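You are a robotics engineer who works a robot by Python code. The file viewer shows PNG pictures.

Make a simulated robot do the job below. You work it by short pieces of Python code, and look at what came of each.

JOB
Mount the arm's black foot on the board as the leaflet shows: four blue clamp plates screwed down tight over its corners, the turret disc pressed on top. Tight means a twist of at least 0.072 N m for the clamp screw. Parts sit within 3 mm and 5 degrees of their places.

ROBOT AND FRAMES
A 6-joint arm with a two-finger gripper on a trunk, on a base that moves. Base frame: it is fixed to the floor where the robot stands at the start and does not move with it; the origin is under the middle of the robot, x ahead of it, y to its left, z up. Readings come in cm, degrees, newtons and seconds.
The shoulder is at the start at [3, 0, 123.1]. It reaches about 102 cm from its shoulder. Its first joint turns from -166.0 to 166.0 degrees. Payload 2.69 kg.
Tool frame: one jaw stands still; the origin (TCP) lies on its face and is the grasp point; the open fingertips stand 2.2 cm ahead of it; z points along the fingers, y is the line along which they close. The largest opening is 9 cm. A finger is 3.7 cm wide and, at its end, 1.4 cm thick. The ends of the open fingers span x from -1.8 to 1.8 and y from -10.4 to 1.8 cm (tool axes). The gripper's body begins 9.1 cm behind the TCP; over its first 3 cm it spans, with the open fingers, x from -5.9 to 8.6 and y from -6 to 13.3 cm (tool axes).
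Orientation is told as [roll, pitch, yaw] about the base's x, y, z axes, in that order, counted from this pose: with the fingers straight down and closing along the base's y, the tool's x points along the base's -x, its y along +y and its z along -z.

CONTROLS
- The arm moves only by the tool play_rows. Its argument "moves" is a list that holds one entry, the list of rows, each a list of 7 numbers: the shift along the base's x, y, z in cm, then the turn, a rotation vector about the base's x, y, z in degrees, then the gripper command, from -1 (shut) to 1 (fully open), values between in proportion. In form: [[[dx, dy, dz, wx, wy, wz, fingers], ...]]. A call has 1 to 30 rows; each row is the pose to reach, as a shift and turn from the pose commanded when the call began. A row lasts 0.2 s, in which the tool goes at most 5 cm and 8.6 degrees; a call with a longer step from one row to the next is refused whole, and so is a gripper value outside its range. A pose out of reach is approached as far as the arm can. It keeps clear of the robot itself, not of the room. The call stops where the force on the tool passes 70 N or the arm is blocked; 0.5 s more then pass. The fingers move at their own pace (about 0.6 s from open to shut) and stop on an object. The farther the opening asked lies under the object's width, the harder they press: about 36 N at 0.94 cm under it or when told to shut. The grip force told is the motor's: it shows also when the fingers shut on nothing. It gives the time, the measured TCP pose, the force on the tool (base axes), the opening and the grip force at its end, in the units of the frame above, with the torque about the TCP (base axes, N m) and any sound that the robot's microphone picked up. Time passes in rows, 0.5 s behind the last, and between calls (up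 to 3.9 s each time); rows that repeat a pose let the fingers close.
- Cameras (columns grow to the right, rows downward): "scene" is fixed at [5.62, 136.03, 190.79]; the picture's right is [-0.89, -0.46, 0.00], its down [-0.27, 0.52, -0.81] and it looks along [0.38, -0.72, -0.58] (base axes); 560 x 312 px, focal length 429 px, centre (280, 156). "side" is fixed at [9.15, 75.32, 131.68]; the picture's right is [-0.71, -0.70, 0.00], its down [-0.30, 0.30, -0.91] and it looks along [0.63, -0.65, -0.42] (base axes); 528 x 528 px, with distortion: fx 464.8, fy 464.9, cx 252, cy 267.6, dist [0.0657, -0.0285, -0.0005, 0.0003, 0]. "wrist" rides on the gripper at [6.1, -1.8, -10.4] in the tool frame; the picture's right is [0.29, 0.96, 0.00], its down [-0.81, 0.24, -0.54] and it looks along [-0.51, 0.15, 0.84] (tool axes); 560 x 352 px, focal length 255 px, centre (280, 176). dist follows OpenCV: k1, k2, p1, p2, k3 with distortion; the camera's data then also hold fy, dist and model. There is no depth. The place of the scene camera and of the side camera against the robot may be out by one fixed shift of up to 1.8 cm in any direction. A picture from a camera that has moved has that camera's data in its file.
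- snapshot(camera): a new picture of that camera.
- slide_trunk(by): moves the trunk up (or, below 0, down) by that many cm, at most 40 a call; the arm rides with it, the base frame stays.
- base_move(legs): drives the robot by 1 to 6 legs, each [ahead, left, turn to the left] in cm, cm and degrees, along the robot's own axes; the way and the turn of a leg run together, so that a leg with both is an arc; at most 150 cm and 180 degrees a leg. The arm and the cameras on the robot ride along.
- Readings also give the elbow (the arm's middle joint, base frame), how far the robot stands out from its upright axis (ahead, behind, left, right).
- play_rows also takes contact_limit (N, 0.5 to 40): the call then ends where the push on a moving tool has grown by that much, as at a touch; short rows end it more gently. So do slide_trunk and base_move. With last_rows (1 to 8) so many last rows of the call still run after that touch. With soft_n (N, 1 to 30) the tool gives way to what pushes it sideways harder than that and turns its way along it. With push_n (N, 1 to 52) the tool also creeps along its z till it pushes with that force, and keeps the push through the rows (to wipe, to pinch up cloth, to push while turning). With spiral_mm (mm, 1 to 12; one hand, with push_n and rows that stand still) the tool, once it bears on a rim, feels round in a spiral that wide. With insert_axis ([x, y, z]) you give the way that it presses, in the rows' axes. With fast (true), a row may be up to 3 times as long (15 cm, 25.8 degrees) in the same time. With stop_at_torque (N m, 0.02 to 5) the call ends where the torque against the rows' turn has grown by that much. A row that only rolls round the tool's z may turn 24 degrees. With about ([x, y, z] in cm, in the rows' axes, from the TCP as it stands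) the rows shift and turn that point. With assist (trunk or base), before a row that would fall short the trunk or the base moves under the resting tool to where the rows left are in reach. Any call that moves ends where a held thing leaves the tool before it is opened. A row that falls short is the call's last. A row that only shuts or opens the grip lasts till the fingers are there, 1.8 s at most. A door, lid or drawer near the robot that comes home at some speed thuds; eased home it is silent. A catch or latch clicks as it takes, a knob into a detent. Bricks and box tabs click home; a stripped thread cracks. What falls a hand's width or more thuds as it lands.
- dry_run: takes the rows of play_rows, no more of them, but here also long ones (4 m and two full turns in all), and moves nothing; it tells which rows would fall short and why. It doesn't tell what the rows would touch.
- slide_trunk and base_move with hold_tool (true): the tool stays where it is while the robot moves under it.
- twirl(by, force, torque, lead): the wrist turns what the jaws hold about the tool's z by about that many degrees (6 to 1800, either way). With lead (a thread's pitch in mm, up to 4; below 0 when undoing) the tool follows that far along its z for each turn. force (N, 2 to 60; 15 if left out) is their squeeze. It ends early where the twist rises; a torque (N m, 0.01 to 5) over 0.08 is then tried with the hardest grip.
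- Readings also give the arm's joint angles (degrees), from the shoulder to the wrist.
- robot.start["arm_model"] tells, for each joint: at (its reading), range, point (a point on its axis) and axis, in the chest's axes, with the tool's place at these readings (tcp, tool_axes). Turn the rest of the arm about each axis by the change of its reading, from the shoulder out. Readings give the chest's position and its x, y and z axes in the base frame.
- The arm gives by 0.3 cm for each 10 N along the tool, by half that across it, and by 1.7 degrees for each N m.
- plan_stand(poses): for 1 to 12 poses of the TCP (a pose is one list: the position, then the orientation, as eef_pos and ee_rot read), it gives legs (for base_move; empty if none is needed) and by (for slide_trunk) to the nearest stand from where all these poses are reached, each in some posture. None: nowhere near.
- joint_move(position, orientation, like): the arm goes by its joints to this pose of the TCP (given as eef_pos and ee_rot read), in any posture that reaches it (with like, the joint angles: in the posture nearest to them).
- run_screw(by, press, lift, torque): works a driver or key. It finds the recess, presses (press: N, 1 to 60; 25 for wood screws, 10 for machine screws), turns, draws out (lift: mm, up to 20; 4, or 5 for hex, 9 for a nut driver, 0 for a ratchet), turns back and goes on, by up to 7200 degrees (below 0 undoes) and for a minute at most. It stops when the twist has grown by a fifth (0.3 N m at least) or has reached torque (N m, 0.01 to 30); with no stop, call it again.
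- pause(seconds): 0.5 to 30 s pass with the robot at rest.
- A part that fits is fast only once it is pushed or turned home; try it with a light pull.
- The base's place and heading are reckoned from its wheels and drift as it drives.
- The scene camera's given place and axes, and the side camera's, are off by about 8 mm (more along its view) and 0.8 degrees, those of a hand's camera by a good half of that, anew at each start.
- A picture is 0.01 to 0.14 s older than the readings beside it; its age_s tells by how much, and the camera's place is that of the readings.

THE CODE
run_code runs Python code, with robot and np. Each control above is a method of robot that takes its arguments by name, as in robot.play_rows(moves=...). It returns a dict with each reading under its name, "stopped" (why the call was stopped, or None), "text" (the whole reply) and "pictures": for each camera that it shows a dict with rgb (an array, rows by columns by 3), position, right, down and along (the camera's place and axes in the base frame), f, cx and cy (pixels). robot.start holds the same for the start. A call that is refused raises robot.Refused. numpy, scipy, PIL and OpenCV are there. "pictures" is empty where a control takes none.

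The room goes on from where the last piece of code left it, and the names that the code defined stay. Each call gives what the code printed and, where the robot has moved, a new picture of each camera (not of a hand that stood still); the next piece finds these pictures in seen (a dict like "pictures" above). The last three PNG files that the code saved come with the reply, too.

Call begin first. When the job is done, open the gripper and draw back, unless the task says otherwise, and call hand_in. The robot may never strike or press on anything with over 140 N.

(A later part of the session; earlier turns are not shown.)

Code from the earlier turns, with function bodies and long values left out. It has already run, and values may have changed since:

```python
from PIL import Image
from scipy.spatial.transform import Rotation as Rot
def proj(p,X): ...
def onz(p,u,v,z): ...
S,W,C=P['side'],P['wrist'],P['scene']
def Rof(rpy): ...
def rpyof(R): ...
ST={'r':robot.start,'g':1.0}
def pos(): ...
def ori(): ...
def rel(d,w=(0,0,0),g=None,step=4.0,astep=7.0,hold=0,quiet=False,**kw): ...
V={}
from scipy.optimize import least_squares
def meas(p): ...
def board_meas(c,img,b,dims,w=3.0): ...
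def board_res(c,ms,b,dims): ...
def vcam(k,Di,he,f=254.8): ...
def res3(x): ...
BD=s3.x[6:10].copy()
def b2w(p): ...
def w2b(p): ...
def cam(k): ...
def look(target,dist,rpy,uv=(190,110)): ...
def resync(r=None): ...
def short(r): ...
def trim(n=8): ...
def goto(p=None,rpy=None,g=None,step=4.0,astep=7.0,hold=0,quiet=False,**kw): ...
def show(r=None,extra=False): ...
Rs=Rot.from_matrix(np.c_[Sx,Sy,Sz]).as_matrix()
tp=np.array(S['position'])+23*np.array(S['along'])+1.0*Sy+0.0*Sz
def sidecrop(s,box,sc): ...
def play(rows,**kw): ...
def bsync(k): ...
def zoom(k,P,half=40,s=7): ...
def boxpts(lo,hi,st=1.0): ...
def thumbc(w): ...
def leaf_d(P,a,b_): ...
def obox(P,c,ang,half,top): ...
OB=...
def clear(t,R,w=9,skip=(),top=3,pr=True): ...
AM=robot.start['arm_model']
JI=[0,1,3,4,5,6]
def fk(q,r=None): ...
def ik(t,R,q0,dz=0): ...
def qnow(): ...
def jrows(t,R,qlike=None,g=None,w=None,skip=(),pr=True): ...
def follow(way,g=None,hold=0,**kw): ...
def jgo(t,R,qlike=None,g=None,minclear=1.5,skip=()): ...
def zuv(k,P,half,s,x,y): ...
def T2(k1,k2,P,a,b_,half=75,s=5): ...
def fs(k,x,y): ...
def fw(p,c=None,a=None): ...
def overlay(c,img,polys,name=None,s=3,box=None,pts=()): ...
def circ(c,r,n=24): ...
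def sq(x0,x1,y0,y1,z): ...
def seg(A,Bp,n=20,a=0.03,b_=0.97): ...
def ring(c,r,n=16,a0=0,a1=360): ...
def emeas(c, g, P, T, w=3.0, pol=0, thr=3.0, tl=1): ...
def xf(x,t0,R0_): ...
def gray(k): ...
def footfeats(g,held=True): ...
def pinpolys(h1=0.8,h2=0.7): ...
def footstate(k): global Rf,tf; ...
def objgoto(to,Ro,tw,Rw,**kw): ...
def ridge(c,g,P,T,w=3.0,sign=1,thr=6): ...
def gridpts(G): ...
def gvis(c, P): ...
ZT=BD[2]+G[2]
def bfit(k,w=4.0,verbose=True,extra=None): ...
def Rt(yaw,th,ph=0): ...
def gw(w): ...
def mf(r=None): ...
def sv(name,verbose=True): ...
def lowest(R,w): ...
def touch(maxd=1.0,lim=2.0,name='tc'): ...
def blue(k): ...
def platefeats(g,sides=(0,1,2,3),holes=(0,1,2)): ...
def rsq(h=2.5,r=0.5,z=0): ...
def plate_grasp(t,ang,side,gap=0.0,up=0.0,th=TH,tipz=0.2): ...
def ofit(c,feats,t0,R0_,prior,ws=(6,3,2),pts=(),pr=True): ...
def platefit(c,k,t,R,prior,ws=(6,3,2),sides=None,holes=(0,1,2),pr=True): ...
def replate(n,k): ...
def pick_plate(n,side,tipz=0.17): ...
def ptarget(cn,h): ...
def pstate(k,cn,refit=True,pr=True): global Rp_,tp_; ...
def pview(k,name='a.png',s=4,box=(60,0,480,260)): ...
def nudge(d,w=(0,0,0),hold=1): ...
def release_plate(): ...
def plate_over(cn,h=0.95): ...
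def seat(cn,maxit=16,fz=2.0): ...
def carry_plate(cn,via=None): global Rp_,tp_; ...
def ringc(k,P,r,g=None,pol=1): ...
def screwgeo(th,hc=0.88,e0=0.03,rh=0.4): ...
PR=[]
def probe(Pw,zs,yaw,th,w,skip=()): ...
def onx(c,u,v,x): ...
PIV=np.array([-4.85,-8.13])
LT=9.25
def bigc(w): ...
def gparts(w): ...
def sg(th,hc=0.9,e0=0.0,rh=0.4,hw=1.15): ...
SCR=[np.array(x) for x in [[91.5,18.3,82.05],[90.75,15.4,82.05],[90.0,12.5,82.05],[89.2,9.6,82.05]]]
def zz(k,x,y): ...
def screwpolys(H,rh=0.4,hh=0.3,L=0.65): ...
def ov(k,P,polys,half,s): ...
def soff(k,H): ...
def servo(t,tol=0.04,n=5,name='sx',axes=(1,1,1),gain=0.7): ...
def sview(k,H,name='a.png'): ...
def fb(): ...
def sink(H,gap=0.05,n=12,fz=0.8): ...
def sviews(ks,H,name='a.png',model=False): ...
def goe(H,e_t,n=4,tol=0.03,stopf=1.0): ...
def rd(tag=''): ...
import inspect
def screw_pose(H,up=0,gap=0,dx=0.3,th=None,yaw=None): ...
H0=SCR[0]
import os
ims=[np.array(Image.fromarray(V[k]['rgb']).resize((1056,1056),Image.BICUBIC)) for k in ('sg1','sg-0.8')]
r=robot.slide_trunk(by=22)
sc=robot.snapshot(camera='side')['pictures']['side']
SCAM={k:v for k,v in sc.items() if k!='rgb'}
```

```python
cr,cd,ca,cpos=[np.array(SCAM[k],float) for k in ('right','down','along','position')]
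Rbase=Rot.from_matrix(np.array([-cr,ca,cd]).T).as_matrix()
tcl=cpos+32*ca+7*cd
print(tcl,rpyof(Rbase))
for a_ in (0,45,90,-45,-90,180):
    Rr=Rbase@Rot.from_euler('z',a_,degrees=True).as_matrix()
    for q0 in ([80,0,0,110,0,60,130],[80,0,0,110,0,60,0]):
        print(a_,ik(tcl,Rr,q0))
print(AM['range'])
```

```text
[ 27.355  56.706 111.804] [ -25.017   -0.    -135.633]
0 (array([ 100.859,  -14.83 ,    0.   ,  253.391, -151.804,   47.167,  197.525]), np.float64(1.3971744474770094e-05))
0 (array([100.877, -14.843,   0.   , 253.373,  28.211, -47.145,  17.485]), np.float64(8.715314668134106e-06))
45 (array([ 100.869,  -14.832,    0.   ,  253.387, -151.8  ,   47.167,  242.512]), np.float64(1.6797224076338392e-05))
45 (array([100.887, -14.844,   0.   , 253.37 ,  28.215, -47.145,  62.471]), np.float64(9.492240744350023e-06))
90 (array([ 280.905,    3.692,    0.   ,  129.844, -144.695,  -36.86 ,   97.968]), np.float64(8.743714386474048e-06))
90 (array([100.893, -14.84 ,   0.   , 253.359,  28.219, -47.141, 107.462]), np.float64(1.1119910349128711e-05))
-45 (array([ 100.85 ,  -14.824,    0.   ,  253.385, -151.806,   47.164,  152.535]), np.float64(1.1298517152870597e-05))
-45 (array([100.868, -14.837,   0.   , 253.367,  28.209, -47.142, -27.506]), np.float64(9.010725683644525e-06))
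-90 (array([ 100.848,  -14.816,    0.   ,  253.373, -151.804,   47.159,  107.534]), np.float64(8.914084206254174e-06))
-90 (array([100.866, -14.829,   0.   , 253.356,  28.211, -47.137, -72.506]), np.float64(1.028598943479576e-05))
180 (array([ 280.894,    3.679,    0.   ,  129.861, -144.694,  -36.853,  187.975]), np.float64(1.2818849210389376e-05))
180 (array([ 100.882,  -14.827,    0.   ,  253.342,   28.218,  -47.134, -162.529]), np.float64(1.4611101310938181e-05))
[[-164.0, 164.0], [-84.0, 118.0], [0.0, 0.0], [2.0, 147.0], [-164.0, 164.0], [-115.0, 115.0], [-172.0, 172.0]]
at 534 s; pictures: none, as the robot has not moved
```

```python
RNG=np.array(AM['range'],float)
def ikb(t,R,q0,dz=0,marg=2):
    R=np.array(R) if np.shape(R)==(3,3) else Rof(R); q0=np.array(q0,float); t=np.array(t,float)-[0,0,dz]
    lo,hi=RNG[JI,0]+marg,RNG[JI,1]-marg
    def full(x): q=np.zeros(7); q[JI]=x; return q
    def f(x):
        p,Rr,_=fk(full(x)); return np.r_[p-t,0.3*Rot.from_matrix(Rr@R.T).as_rotvec(degrees=True),1e-4*(x-q0[JI])]
    s=least_squares(f,np.clip(q0[JI],lo+1e-3,hi-1e-3),bounds=(lo,hi)); return full(s.x),float(np.linalg.norm(s.fun[:6]))
def iks(t,R,dz=0,n=12):
    rng=np.random.default_rng(0); out=[]; c=np.array(ST['r']['chest position']); a1=np.degrees(np.arctan2(t[1]-c[1],t[0]-c[0]))
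    for i in range(n):
        q0=np.array([a1,rng.uniform(-30,50),0,rng.uniform(60,130),rng.uniform(-150,150),rng.uniform(-90,90),rng.uniform(-160,160)])
        q,e=ikb(t,R,q0,dz)
        if e<0.05 and all(abs(q-o).max()>2 for o in out): out.append(q)
    return out
print(ST['r']['chest position'],qnow())
for dz in (0,10):
  for a_ in (0,90):
    Rr=Rbase@Rot.from_euler('z',a_,degrees=True).as_matrix(); print(dz,a_,iks(tcl,Rr,dz))
```

```text
[24.87, 13.58, 116.05] [ -7.3  29.3   0.  100.1 -22.4  26.8 130.6]
0 0 []
0 90 [array([ -79.095,    3.692,    0.   ,  129.844, -144.695,  -36.86 ,   97.968]), array([-79.111,   3.687,   0.   , 129.82 ,  35.281,  36.88 , -81.986])]
10 0 [array([-79.116,  15.525,   0.   , 135.142,  56.198,  24.656, 163.902])]
10 90 [array([ -79.093,   15.53 ,    0.   ,  135.182, -123.728,  -24.638,   73.798]), array([ -79.1  ,   15.527,    0.   ,  135.154,   56.218,   24.655, -106.134])]
at 534 s; pictures: none, as the robot has not moved
```

```python
def Ra(a_): return Rbase@Rot.from_euler('z',a_,degrees=True).as_matrix()
rel([-12,0,6],quiet=True)
jgo(tcl,Ra(315),[-79,3.7,0,129.8,35.3,36.9,143],g=gw(0.8),minclear=3)
show()
SV={}
def sshot(name):
    p=dict(robot.snapshot(camera='side')['pictures']['side']); p['tcp']=pos(); p['R']=ori(); p['w']=ST['r']['grip_width']; SV[name]=p; return p
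for a_ in (338,315,270,225,180,135,90,45,6):
    goto(tcl,Ra(a_),quiet=True,hold=1); sshot(a_); print(a_,qnow(),pos()-tcl)
def scrop(k,box=(130,130,400,460),s=2.2): return sidecrop(SV[k],box,s)
Image.fromarray(np.hstack([scrop(k) for k in (6,45,90)])).save('a.png')
Image.fromarray(np.hstack([scrop(k) for k in (135,180,225)])).save('b.png')
Image.fromarray(np.hstack([scrop(k) for k in (270,315,338)])).save('c.png')
```

```text
q [ -9.9  10.9   0.  118.3 -24.2  27.7 134.4] -> [-79.567   4.137   0.    129.152  34.51   36.826 144.07 ] err 0.0 n 22 clear 19.38
t 540.1 pos [27.35, 56.66, 111.9] rot [-17.8, 17.4, -93.5] F [-0.4, 0.3, 0.6] T [0.0, -0.01, 0.03] w 0.82 gf 0.1 stop None
338 [-79.3   3.6   0.  129.7  34.7  37.1 166.6] [-0.045 -0.006  0.176]
315 [-79.2   3.6   0.  129.6  34.7  37.4 143.6] [0.005 0.114 0.146]
270 [-79.3   3.5   0.  129.7  34.6  37.   98.6] [-0.025  0.124  0.056]
225 [-79.2   3.2   0.  130.2  34.9  36.7  53.3] [-0.045 -0.146  0.036]
180 [-79.2   3.2   0.  130.2  35.4  36.6   7.6] [0.025 0.024 0.156]
135 [-78.9   3.3   0.  130.   35.5  37.2 -37.4] [-0.015 -0.046  0.106]
90 [-79.    3.5   0.  129.9  35.5  37.2 -82.5] [-0.005  0.014 -0.034]
45 [ -79.1    3.5    0.   130.1   35.4   37.  -127.5] [-0.115 -0.216 -0.004]
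6 [ -79.     3.5    0.   129.9   34.9   37.3 -165.8] [ 0.055 -0.116  0.166]
at 556 s; pictures: scene, wrist, side, a.png, b.png, c.png
```

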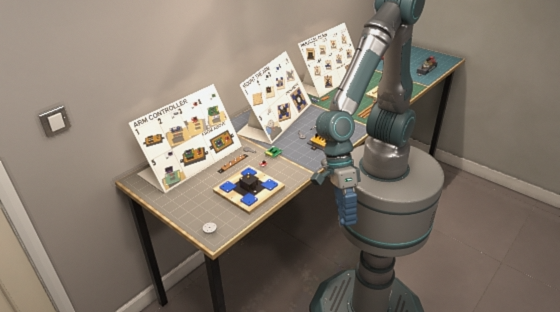

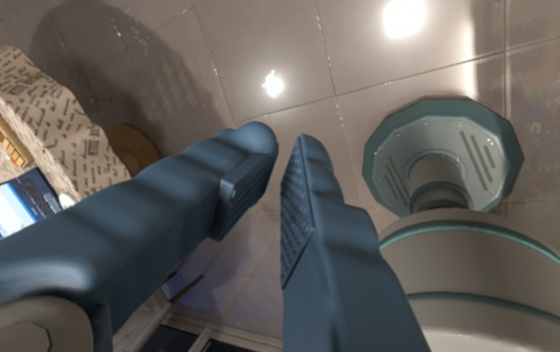

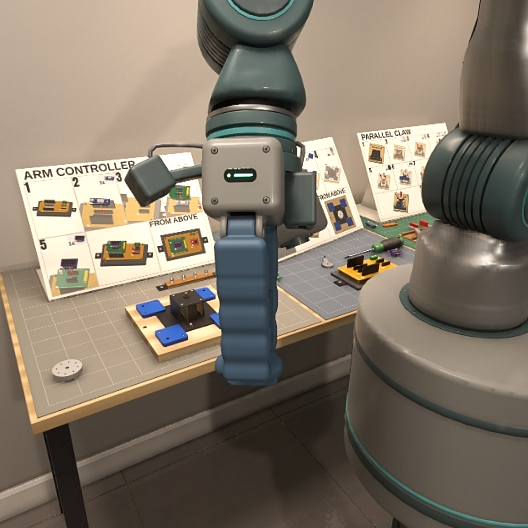

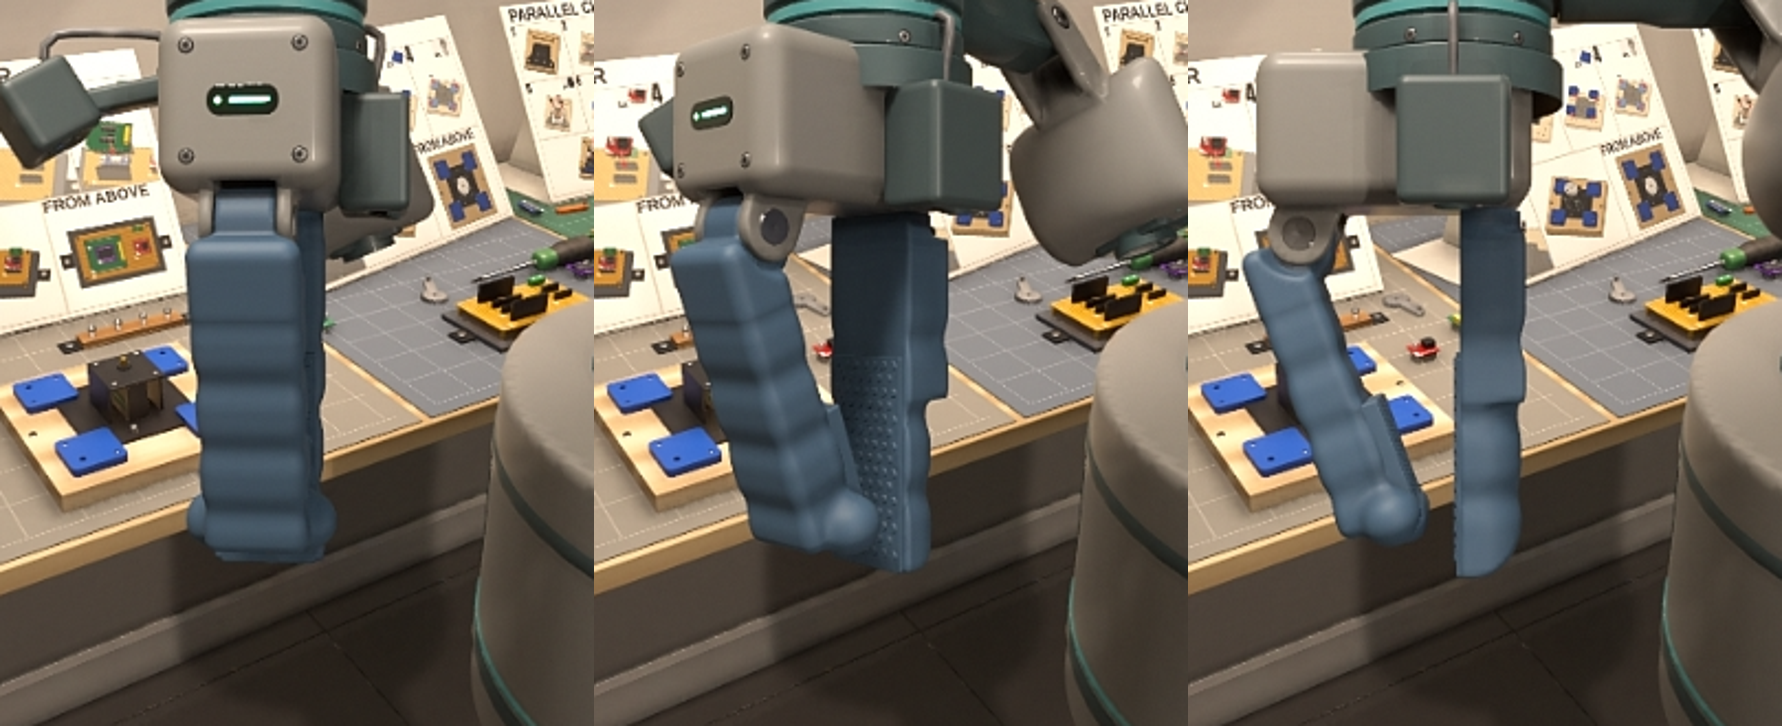

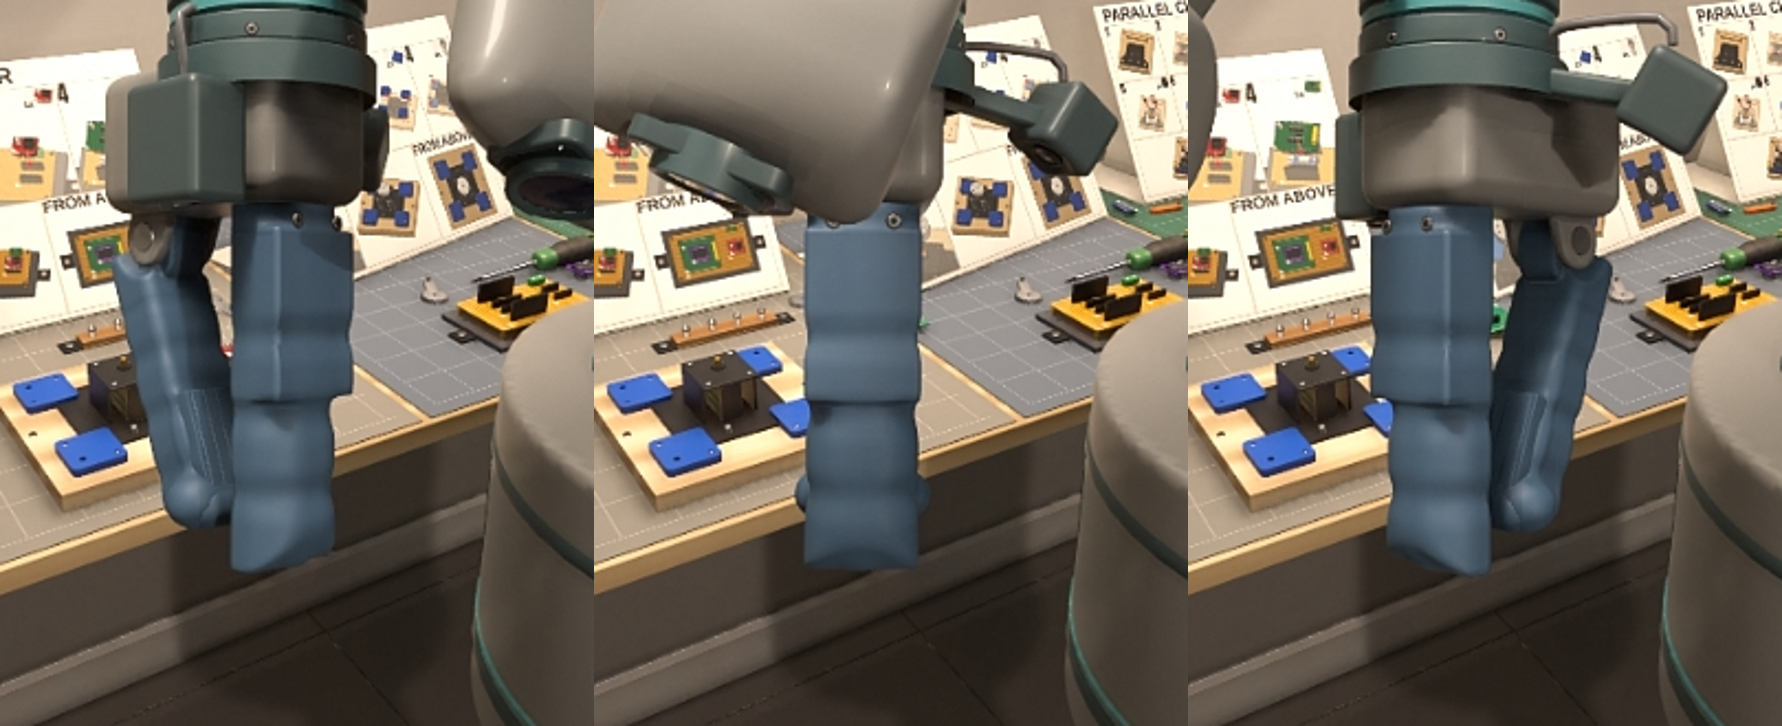

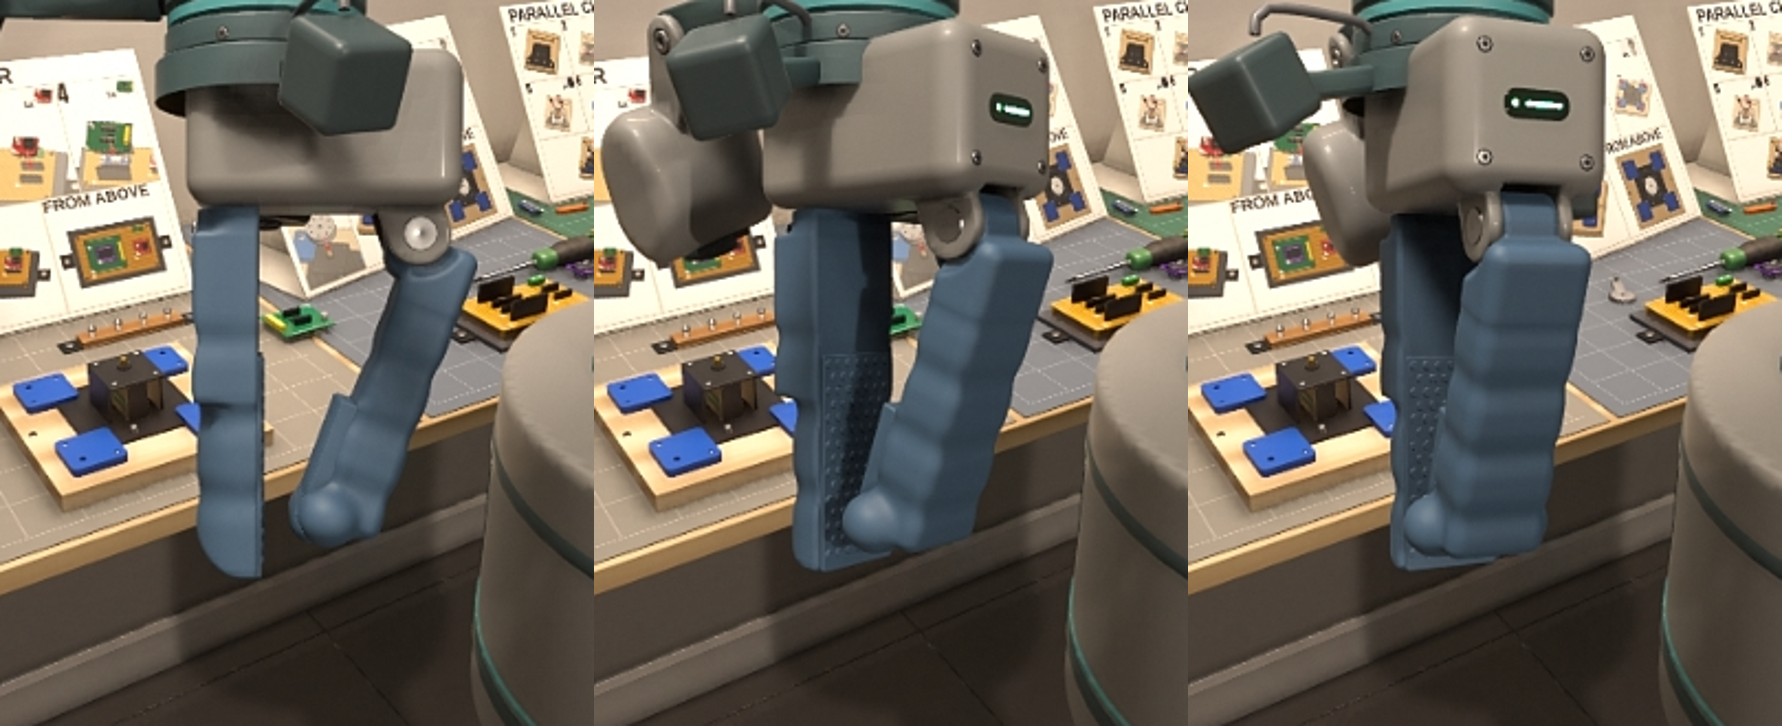

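```python
def full(k,s=1.7): return sidecrop(SV[k],(0,0,528,440),s)
Image.fromarray(np.hstack([full(k) for k in (90,135)])).save('a.png')
Image.fromarray(np.hstack([full(k) for k in (180,225)])).save('b.png')
Image.fromarray(np.hstack([full(k) for k in (270,45)])).save('c.png')
```

```text
at 556 s; pictures: a.png, b.png, c.png
```

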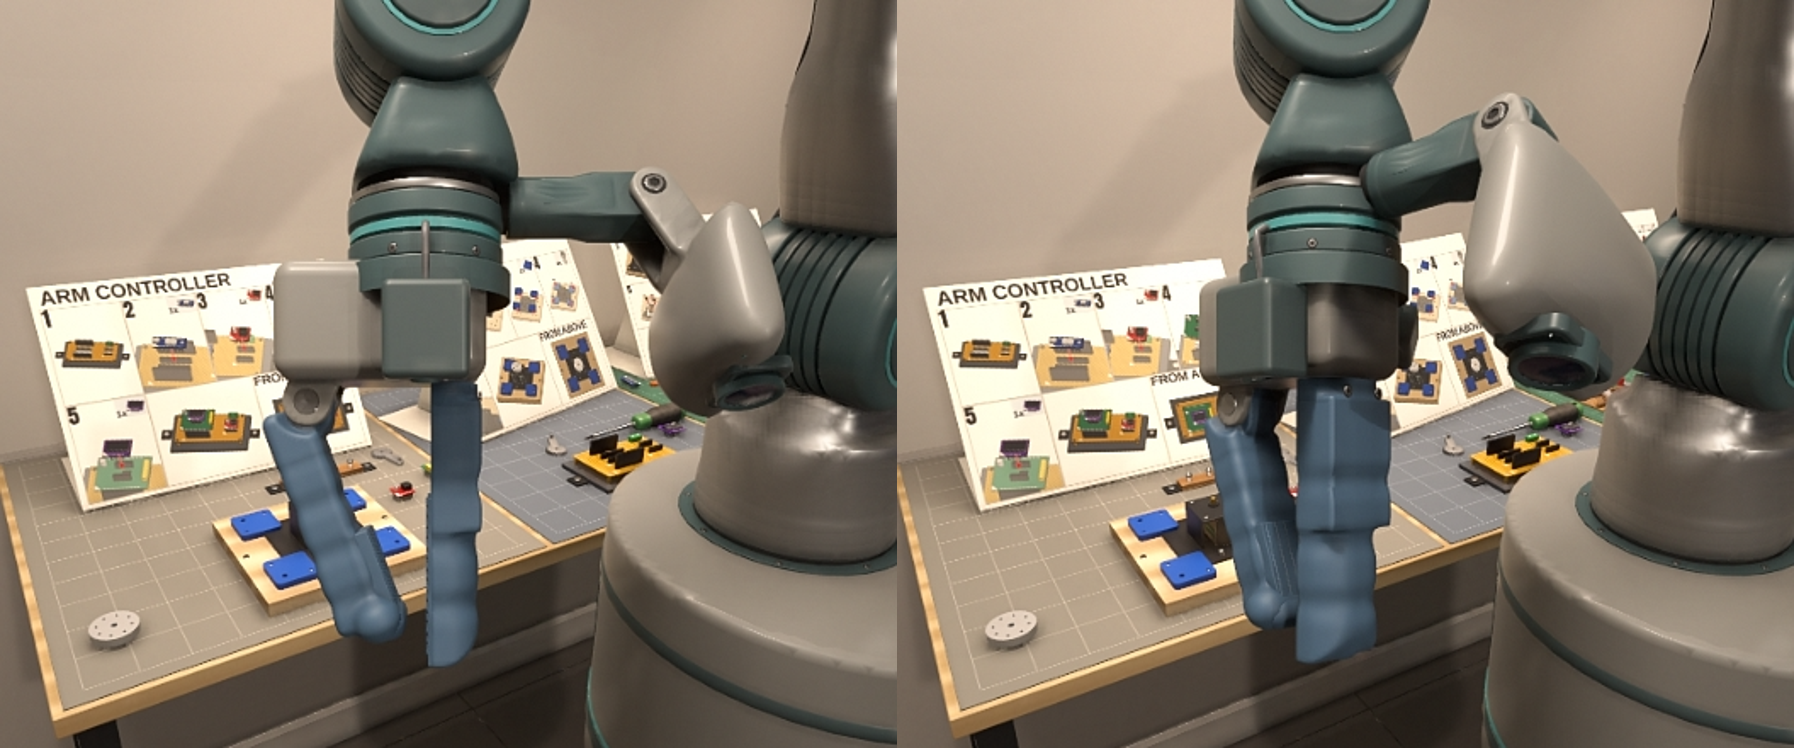

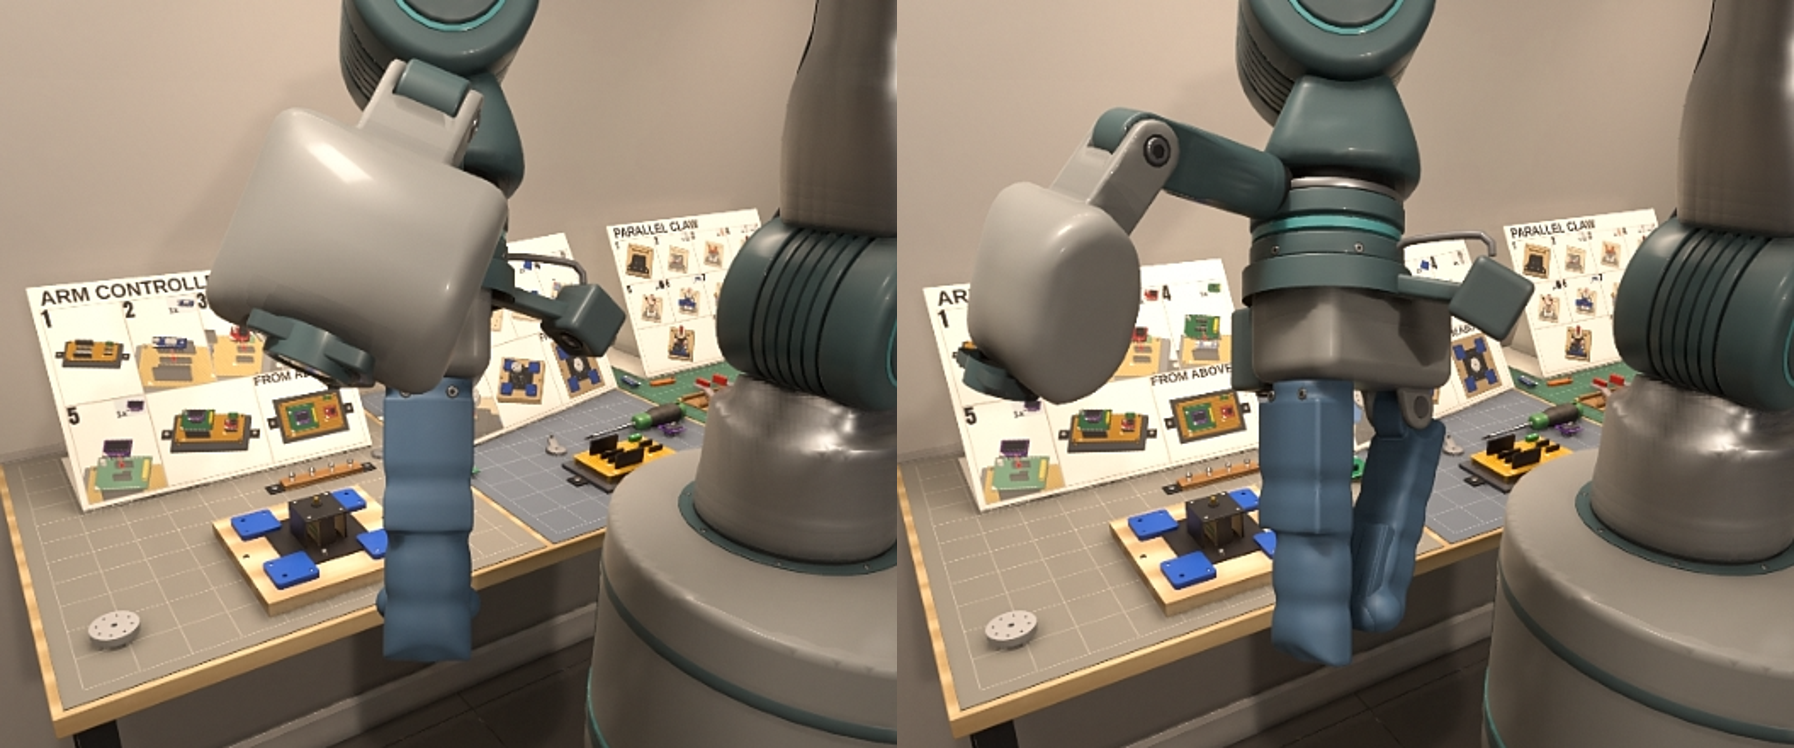

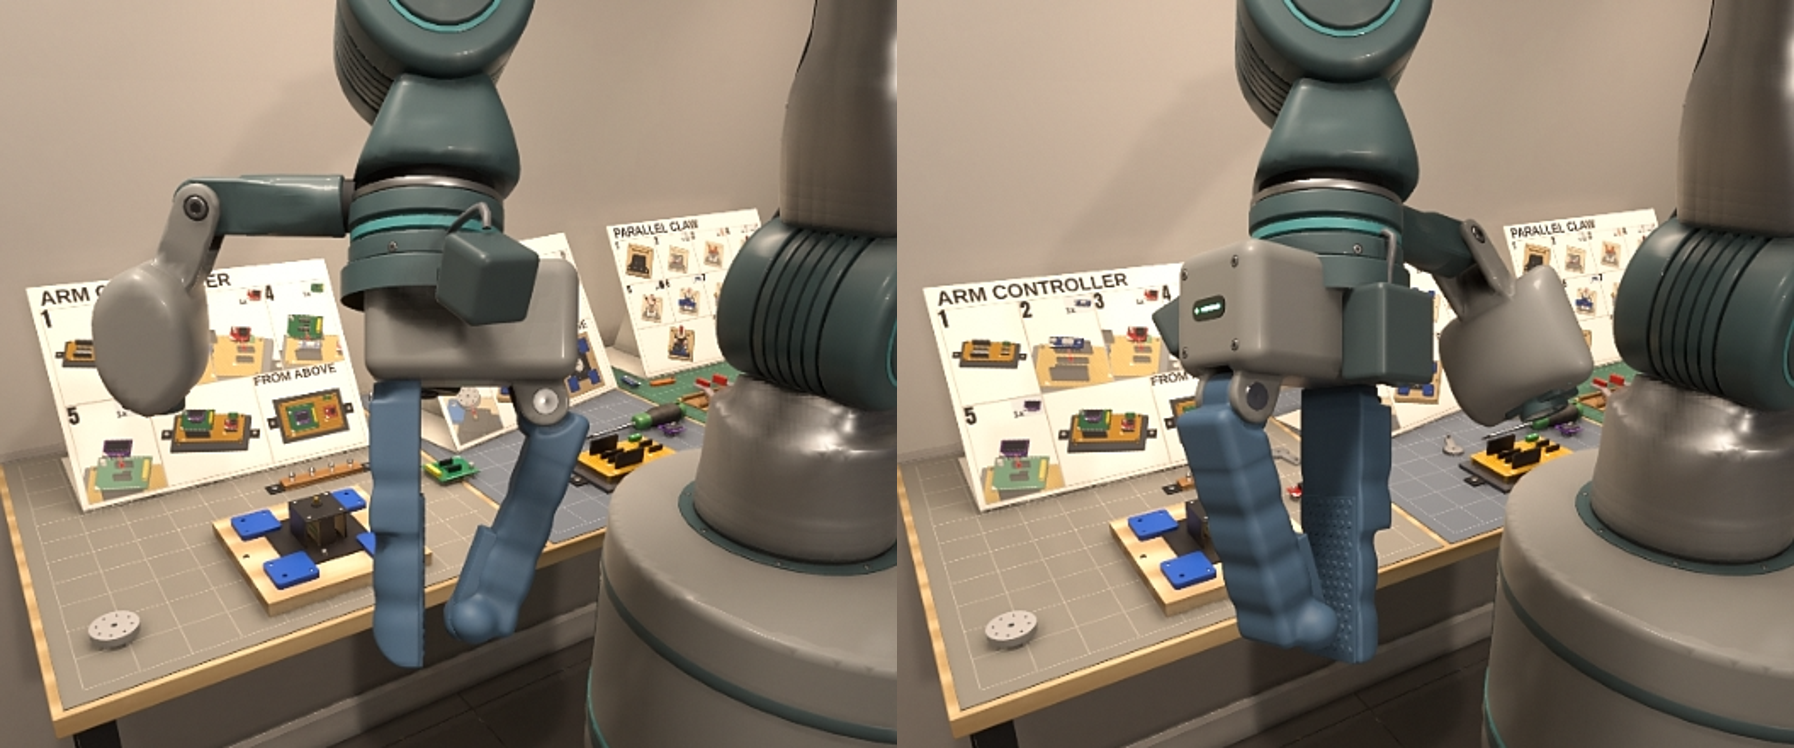

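```python
def scam(k,d):
    p=SV[k]; c=dict(SCAM); c['position']=cpos+d[:3]; Q=Rot.from_rotvec(d[3:6],degrees=True).as_matrix()
    Rc=Rot.from_matrix(np.array([cr,cd,ca]).T).as_matrix(); Rc=Q@Rc; c['right'],c['down'],c['along']=Rc.T
    return c
def spose(k): return tcl,Ra(k)
def sproj(k,P,d): t_,R_=spose(k); return proj(scam(k,d),t_+np.atleast_2d(P)@R_.T)
# (view, 3d name, u, v) in 2.2x crops with origin (130,130)
def cu(u,v,i): return np.array([(u-594*i)/2.2+130,v/2.2+130])
obs=[(90,'cm',cu(1456,576,2)),(270,'cp',cu(261,577,0)),(180,'cp',cu(917,567,1)),(180,'cm',cu(805,567,1)),(45,'cm',cu(903,572,1)),(315,'cp',cu(824,571,1)),(135,'cm',cu(232,571,0)),(225,'cp',cu(1490,573,2)),
 (90,'hm',cu(1300,234,2)),(45,'hm',cu(775,228,1)),(270,'hp',cu(419,235,0)),(315,'hp',cu(950,230,1)),(338,'hp',cu(1474,229,2)),(135,'hm',cu(146,241,0)),(225,'hp',cu(1582,244,2)),
 (45,'b1',cu(937,84,1)),(90,'b1',cu(1404,80,2)),(135,'b1',cu(130,82,0)),(45,'b2',cu(940,208,1)),(90,'b2',cu(1402,200,2)),(135,'b2',cu(130,198,0)),(6,'b2',cu(404,208,0)),
 (90,'b3',cu(1506,200,2)),(135,'b3',cu(200,204,0)),(45,'b3',cu(1000,205,1))]
names=['cm','cp','hm','hp','b1','b2','b3']; P0=np.array([[-1.8,0,2.25],[1.8,0,2.25],[-1.5,-4.85,-8.13],[1.5,-4.85,-8.13],[-5,-1.5,-12.5],[-5,-1.5,-9.2],[-5,1.5,-9.2]],float)
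def f(x):
    P=x[6:].reshape(-1,3); return np.r_[np.concatenate([sproj(k,P[names.index(n)],x[:6])[0]-u for k,n,u in obs]),x[:3]/1.0,x[3:6]/0.8,(P[:2,2]-2.25)/0.02,(P[2:4,2]+8.13)/0.1]
s_=least_squares(f,np.r_[np.zeros(6),P0.ravel()],loss='soft_l1'); SD=s_.x[:6]; print(SD); print(dict(zip(names,s_.x[6:].reshape(-1,3)))); print(s_.fun[:2*len(obs)].round(1))
```

```text
[-0.634  0.688 -0.308  0.241  0.462  0.064]
{'cm': array([-1.719,  0.049,  2.247]), 'cp': array([1.657, 0.195, 2.252]), 'hm': array([-1.271, -4.779, -8.141]), 'hp': array([ 1.358, -4.641, -8.104]), 'b1': array([ -4.382,  -1.49 , -12.226]), 'b2': array([-4.378, -1.498, -8.915]), 'b3': array([-4.258,  1.422, -8.929])}
[ 0.9  0.6  0.4 -0.1 -1.1 -1.2  1.6 -2.  -0.   0.2 -1.8  0.1 -1.   0.9  0.   0.4  0.7  0.1 -0.4  0.1  0.9  0.5 -1.4  0.1  0.5 -0.1 -0.6 -0.2 -0.3
 -0.8  0.2 -1.1 -0.1 -0.2  0.3  6.2 -1.5 -3.1  0.6  0.1  0.3  4.1  2.4 -0.   1.2  0.1 -0.9 -1.5 -1.1  1.1]
at 556 s; pictures: none, as the robot has not moved
```

```python
def sov(k,polys,box,s):
    t_,R_=spose(k); return overlay(scam(k,SD),SV[k]['rgb'],[t_+np.array(P)@R_.T for P in polys],None,s,box)
def sph(k,c,r):
    t_,R_=spose(k); v=R_.T@(scam(k,SD)['position']-t_)-c; v/=np.linalg.norm(v); a=np.cross(v,[0,0,1]); a/=np.linalg.norm(a); b=np.cross(v,a)
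    an=np.linspace(0,2*np.pi,40); return c+r*(np.cos(an)[:,None]*a+np.sin(an)[:,None]*b)
padp=np.array([[-1.8,0,2.25],[1.8,0,2.25],[1.8,0,-4.5],[-1.8,0,-4.5]])
ims=[]
for k in (6,45,90,135,180,225,270,315):
    c=thumbc(SV[k]['w']); ims.append(sov(k,[padp]+[sph(k,np.array([sx*1.45,*c]),0.7) for sx in(-1,1)],(195,325,305,405),4))
Image.fromarray(np.vstack([np.hstack(ims[:4]),np.hstack(ims[4:])])).save('a.png')
```

```text
at 556 s; pictures: a.png
```

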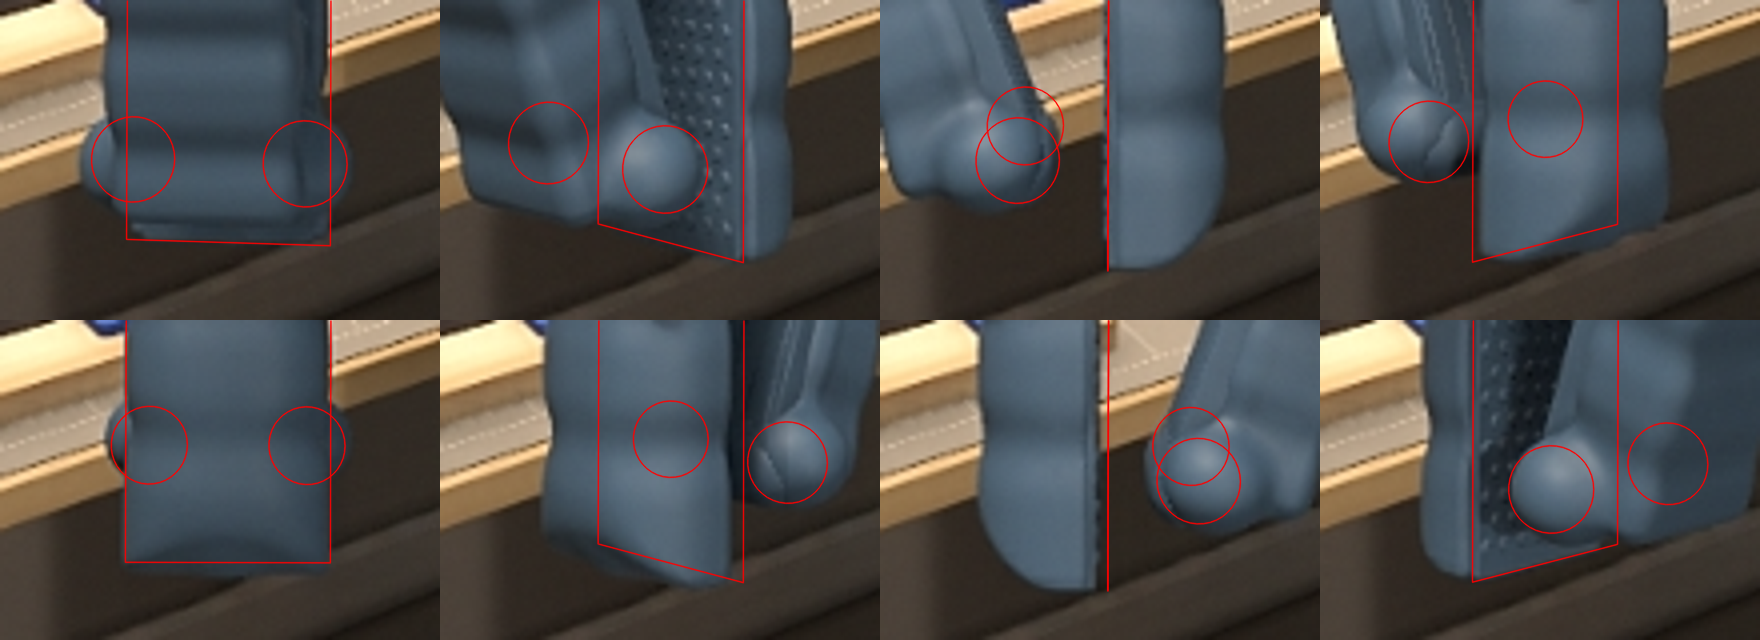

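```python
def sbox(c,R,h,n=4):
    g_=np.linspace(-1,1,n); return np.array([np.array(c)+R@(np.array([a,b,d])*h) for a in g_ for b in g_ for d in g_ if max(abs(a),abs(b),abs(d))>0.99])
RC2=Rot.from_euler('y',-22,degrees=True).as_matrix()
CAM2=np.vstack([sbox([-1.6,10.6,-12.6],RC2,np.array([3.45,2.7,2.9]),5),boxpts([-1.5,3,-18.5],[1.5,10.5,-15.5],1.5),boxpts([-4.8,9.5,-10.2],[-1.5,13.2,-9.1],1)])
HLS,HLB,RB=1.15,1.35,0.9
def cap_(c,r,hl): return np.array([[sx*(hl+r*np.sin(p)),c[0]+r*np.cos(p)*np.cos(a),c[1]+r*np.cos(p)*np.sin(a)] for sx in(-1,1) for p in np.radians(np.arange(0,91,10)) for a in np.radians(np.arange(0,360,10))])
BODY=np.vstack([boxpts([-2.6,-6.1,-13.2],[2.6,2.1,-9.0],1.0),boxpts([-4.6,-1.7,-12.5],[-2.5,1.7,-8.9],0.7),boxpts([-3.3,-3.3,-18],[3.3,3.3,-12.3],1.5)])
def gparts(w):
    c=thumbc(w); b_=bigc(w); e=(c-PIV)/LT; n=np.array([e[1],-e[0]])
    th=np.array([[x,*(PIV+e*s_+n*o)] for x in(-1.7,0,1.7) for s_ in np.linspace(0,LT-0.2,9) for o in(-1.7,0,0.3)])
    return dict(fix=np.vstack([boxpts([-1.8,0,-9],[1.8,1.8,1.4],0.6),boxpts([-1.8,0.03,1.4],[1.8,0.8,2.25],0.4)]),thumb=np.vstack([th,cap_(c,0.7,HLS),cap_(b_,RB,HLB)]),
      body=BODY,wcam=boxpts([4,-4.5,-14.5],[8.6,1,-9.1],1.5),cam2=CAM2,wrist=np.vstack([boxpts([-4,-4,-22],[4,4,-18],2),boxpts([-5.5,-5.5,-31],[5.5,5.5,-22],2)]))
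ims=[]
for k in (90,135,180,270):
    t_,R_=spose(k); im=overlay(scam(k,SD),SV[k]['rgb'],[],None,1.2,(100,0,480,420),pts=list(t_+np.vstack([CAM2,BODY])@R_.T)); ims.append(im)
Image.fromarray(np.hstack(ims)).save('a.png')
YP=BD[3]+90
def pinch(H,ph=70,th=10,w=0.8,yaw=None,rh=0.475):
    # tool pose whose pad touches the head rim, whose small thumb sphere is in line with the head and whose finger corner is 0.93 under the rim
    R=Rt(YP if yaw is None else yaw,th,ph); u=R@[0,1,0]; u[2]=0; u/=np.linalg.norm(u); f_=np.cross(u,[0,0,1.]); f_*=np.sign(f_@R[:,2])
    c=R@np.r_[-HLS,thumbc(w)]; k=R@[-1.8,0.03,2.25]
    A_=np.array([[0,0,1.],f_,R[:,1]]); t=np.linalg.solve(A_,[H[2]-0.93-k[2],f_@(H-c),R[:,1]@(H+rh*u)-0.03])
    return t,R,u,f_
def pinfo(ph,th,w=0.85):
    t,R,u,f_=pinch(H0,ph,th,w)
    for w in np.arange(1.3,0.3,-0.005):
        c=t+R@np.r_[-HLS,thumbc(w)]-H0; dz=max(c[2],0); 
        if np.hypot(np.hypot(*c[:2])-0.475,dz)<0.7: break
    b=t+R@np.r_[-HLB,bigc(w)]-H0
    print('ph',ph,'th',th,'w %.2f centre over rim %.2f beta %.0f big clr %.2f (lean .15: %.2f)'%(w,c[2],np.degrees(np.arcsin(dz/0.7)),np.hypot(-b@u-1.18,b[2]+0.93)-RB,np.hypot(-b@u-1.03,b[2]+0.93)-RB),end=' '); clear(t,R,w,skip=('strip',),top=3)
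for ph in (65,70,73):
    for th in (4,7,10,13): pinfo(ph,th)
t_,R_,_,_=pinch(H0)
for dz in (-10,0,10): print(dz,iks(t_,R_,dz))
```

```text
ph 65 th 4 w 0.84 centre over rim 0.28 beta 24 big clr 0.22 (lean .15: 0.28) clear [(0.92, 'cam2', 'pFL'), (0.97, 'fix', 'table'), (1.13, 'thumb', 'table')]
ph 65 th 7 w 0.86 centre over rim 0.19 beta 16 big clr 0.12 (lean .15: 0.19) clear [(0.97, 'fix', 'table'), (1.01, 'thumb', 'table'), (1.41, 'cam2', 'pFL')]
ph 65 th 10 w 0.87 centre over rim 0.09 beta 8 big clr 0.02 (lean .15: 0.10) clear [(0.89, 'thumb', 'table'), (0.97, 'fix', 'table'), (1.88, 'cam2', 'pFL')]
ph 65 th 13 w 0.88 centre over rim -0.00 beta 0 big clr -0.09 (lean .15: -0.00) clear [(0.77, 'thumb', 'table'), (0.97, 'fix', 'table'), (1.95, 'thumb', 'leafL')]
ph 70 th 4 w 0.89 centre over rim 0.16 beta 13 big clr 0.10 (lean .15: 0.18) clear [(-0.09, 'cam2', 'pFL'), (0.5, 'cam2', 'board'), (0.97, 'fix', 'table')]
ph 70 th 7 w 0.90 centre over rim 0.06 beta 5 big clr 0.00 (lean .15: 0.08) clear [(0.4, 'cam2', 'pFL'), (0.86, 'thumb', 'table'), (0.91, 'cam2', 'board')]
ph 70 th 10 w 0.90 centre over rim -0.03 beta 0 big clr -0.10 (lean .15: -0.01) clear [(0.75, 'thumb', 'table'), (0.88, 'cam2', 'pFL'), (0.97, 'fix', 'table')]
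ph 70 th 13 w 0.91 centre over rim -0.13 beta 0 big clr -0.21 (lean .15: -0.11) clear [(0.63, 'thumb', 'table'), (0.97, 'fix', 'table'), (1.34, 'cam2', 'pFL')]
ph 73 th 4 w 0.91 centre over rim 0.08 beta 6 big clr 0.03 (lean .15: 0.11) clear [(-0.7, 'cam2', 'pFL'), (-0.23, 'cam2', 'board'), (0.89, 'thumb', 'table')]
ph 73 th 7 w 0.91 centre over rim -0.01 beta 0 big clr -0.07 (lean .15: 0.02) clear [(-0.21, 'cam2', 'pFL'), (0.18, 'cam2', 'board'), (0.78, 'thumb', 'table')]
ph 73 th 10 w 0.91 centre over rim -0.11 beta 0 big clr -0.18 (lean .15: -0.08) clear [(0.28, 'cam2', 'pFL'), (0.58, 'cam2', 'board'), (0.66, 'thumb', 'table')]
ph 73 th 13 w 0.92 centre over rim -0.21 beta 0 big clr -0.28 (lean .15: -0.17) clear [(0.54, 'thumb', 'table'), (0.76, 'cam2', 'pFL'), (0.97, 'fix', 'table')]
-10 [array([ -19.843,   85.836,    0.   ,   31.485,  127.84 , -111.56 ,  121.02 ]), array([-19.862,  85.802,   0.   ,  31.558, -52.129, 111.552, -58.93 ])]
0 []
10 []
at 556 s; pictures: a.png
```

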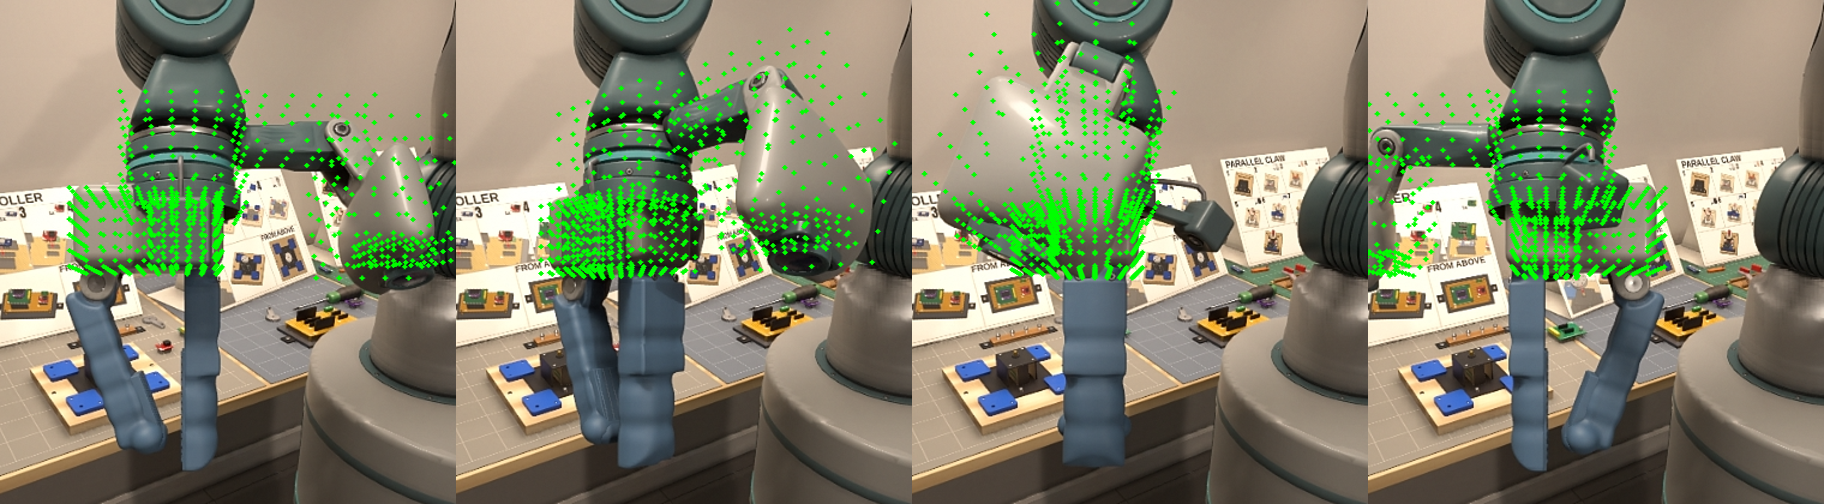

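```python
YA=BD[3]+180
def lowpose(Pw,R,w,zs):
    P=np.vstack([gparts(w)['fix'],gparts(w)['thumb']])@R.T; i=P[:,2].argmin(); return np.r_[Pw[:2],zs]-P[i]
for i in range(4):
    t_,R_,_,_=pinch(SCR[i],65,7,yaw=YA); t_=t_-[0,0,0.05]; clear(t_,R_,1.3,skip=('strip',),top=4); print(i,iks(t_,R_,0))
PP=b2w([17,19,0]); R_=Rt(YA-10,12,65); t_=lowpose(PP,R_,3.0,ZT); clear(t_,R_,3.0,top=5); print(iks(t_,R_))
R_=Rt(YA-10,3,65); t_=lowpose(PP,R_,0.9,ZT); clear(t_,R_,0.9,top=5); print(iks(t_,R_)); print(qnow())
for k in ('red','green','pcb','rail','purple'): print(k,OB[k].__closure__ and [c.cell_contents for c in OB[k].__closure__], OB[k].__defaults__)
```

```text
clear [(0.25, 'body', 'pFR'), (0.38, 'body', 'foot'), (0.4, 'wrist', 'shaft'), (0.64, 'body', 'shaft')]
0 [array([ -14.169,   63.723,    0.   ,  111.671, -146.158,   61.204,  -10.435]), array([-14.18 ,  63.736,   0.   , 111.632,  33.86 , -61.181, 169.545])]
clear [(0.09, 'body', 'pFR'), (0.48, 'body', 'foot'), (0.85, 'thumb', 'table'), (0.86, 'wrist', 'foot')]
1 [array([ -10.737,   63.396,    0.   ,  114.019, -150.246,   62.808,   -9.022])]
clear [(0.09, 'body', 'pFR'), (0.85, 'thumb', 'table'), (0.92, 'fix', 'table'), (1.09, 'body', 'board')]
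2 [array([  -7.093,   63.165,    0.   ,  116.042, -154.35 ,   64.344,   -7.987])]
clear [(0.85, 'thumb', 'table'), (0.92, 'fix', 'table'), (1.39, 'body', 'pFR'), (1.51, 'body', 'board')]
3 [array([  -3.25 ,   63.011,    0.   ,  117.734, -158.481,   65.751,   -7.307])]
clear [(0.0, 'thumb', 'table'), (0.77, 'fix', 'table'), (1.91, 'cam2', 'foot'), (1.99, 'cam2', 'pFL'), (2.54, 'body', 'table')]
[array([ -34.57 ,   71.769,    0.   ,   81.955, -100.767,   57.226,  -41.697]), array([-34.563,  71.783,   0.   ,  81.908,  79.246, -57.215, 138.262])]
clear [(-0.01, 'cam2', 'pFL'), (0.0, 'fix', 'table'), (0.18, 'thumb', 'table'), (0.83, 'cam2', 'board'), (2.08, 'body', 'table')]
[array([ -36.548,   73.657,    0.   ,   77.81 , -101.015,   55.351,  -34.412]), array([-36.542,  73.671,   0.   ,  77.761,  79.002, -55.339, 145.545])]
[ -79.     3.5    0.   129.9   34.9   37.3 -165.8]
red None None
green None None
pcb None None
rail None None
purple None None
at 556 s; pictures: none, as the robot has not moved
```

```python
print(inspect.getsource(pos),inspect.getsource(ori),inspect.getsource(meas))
print(ST['r']['text'])
w_=seen['wrist']; print('floor furniture',[onz(w_,u,v,z) for u,v,z in((160,150,0),(130,175,45),(130,175,72),(50,60,45),(50,60,72))])
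for bx,by in((24.9,13.6),(25,25),(29,25),(25,31),(29,31),(25,37),(30,37)):
    for cz in (106,116):
        d_=np.array([bx,by,cz])-np.array(ST['r']['chest position']); out=[]
        for i in (0,3):
            t_,R_,_,_=pinch(SCR[i],67,9); q,e=ikb(t_-d_,R_,[-10,70,0,60,-60,100,-60]); out.append((q[JI].round(0),round(e,2)))
        print(bx,by,cz,out)
```

```text
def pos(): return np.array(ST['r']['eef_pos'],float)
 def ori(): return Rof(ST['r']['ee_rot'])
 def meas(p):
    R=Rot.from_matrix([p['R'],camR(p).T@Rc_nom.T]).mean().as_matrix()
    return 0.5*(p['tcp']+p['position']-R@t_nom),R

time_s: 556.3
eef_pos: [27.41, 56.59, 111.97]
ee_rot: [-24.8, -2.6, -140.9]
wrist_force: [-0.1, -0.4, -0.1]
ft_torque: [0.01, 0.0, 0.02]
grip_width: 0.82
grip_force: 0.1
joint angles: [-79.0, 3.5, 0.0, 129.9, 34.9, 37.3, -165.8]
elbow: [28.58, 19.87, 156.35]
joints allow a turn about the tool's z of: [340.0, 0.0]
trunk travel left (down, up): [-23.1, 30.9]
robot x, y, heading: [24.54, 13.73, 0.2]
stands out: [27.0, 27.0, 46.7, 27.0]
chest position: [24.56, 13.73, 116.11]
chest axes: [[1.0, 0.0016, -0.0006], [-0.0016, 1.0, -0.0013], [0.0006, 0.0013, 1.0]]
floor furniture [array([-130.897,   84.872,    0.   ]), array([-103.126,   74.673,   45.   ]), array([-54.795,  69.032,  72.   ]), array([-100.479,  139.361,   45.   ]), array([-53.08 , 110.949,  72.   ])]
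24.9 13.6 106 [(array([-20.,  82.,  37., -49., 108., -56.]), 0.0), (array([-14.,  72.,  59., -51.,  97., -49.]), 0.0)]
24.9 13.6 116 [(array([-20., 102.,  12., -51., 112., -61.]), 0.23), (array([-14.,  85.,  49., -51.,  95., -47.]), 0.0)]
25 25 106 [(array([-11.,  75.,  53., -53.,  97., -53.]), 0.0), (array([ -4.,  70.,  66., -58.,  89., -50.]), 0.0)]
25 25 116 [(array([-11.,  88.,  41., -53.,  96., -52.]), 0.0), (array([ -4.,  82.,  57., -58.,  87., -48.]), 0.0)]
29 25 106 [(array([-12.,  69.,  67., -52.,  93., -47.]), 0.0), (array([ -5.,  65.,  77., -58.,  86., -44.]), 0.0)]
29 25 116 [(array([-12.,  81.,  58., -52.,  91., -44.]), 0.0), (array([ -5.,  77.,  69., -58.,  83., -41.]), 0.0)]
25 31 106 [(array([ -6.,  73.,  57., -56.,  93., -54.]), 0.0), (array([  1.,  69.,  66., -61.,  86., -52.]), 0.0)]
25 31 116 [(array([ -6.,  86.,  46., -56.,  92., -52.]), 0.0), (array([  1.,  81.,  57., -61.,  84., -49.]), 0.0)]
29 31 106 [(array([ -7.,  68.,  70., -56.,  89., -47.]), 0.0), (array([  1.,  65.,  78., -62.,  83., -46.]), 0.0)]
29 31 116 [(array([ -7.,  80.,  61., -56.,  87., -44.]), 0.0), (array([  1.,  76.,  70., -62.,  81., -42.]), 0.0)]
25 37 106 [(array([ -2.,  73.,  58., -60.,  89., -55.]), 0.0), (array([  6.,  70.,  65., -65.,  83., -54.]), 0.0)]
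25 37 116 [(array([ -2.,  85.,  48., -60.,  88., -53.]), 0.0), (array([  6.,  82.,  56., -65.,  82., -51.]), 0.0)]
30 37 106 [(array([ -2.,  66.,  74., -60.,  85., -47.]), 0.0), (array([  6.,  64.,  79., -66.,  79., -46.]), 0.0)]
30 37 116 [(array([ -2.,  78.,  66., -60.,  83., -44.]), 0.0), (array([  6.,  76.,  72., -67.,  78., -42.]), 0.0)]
at 556 s; pictures: none, as the robot has not moved
```

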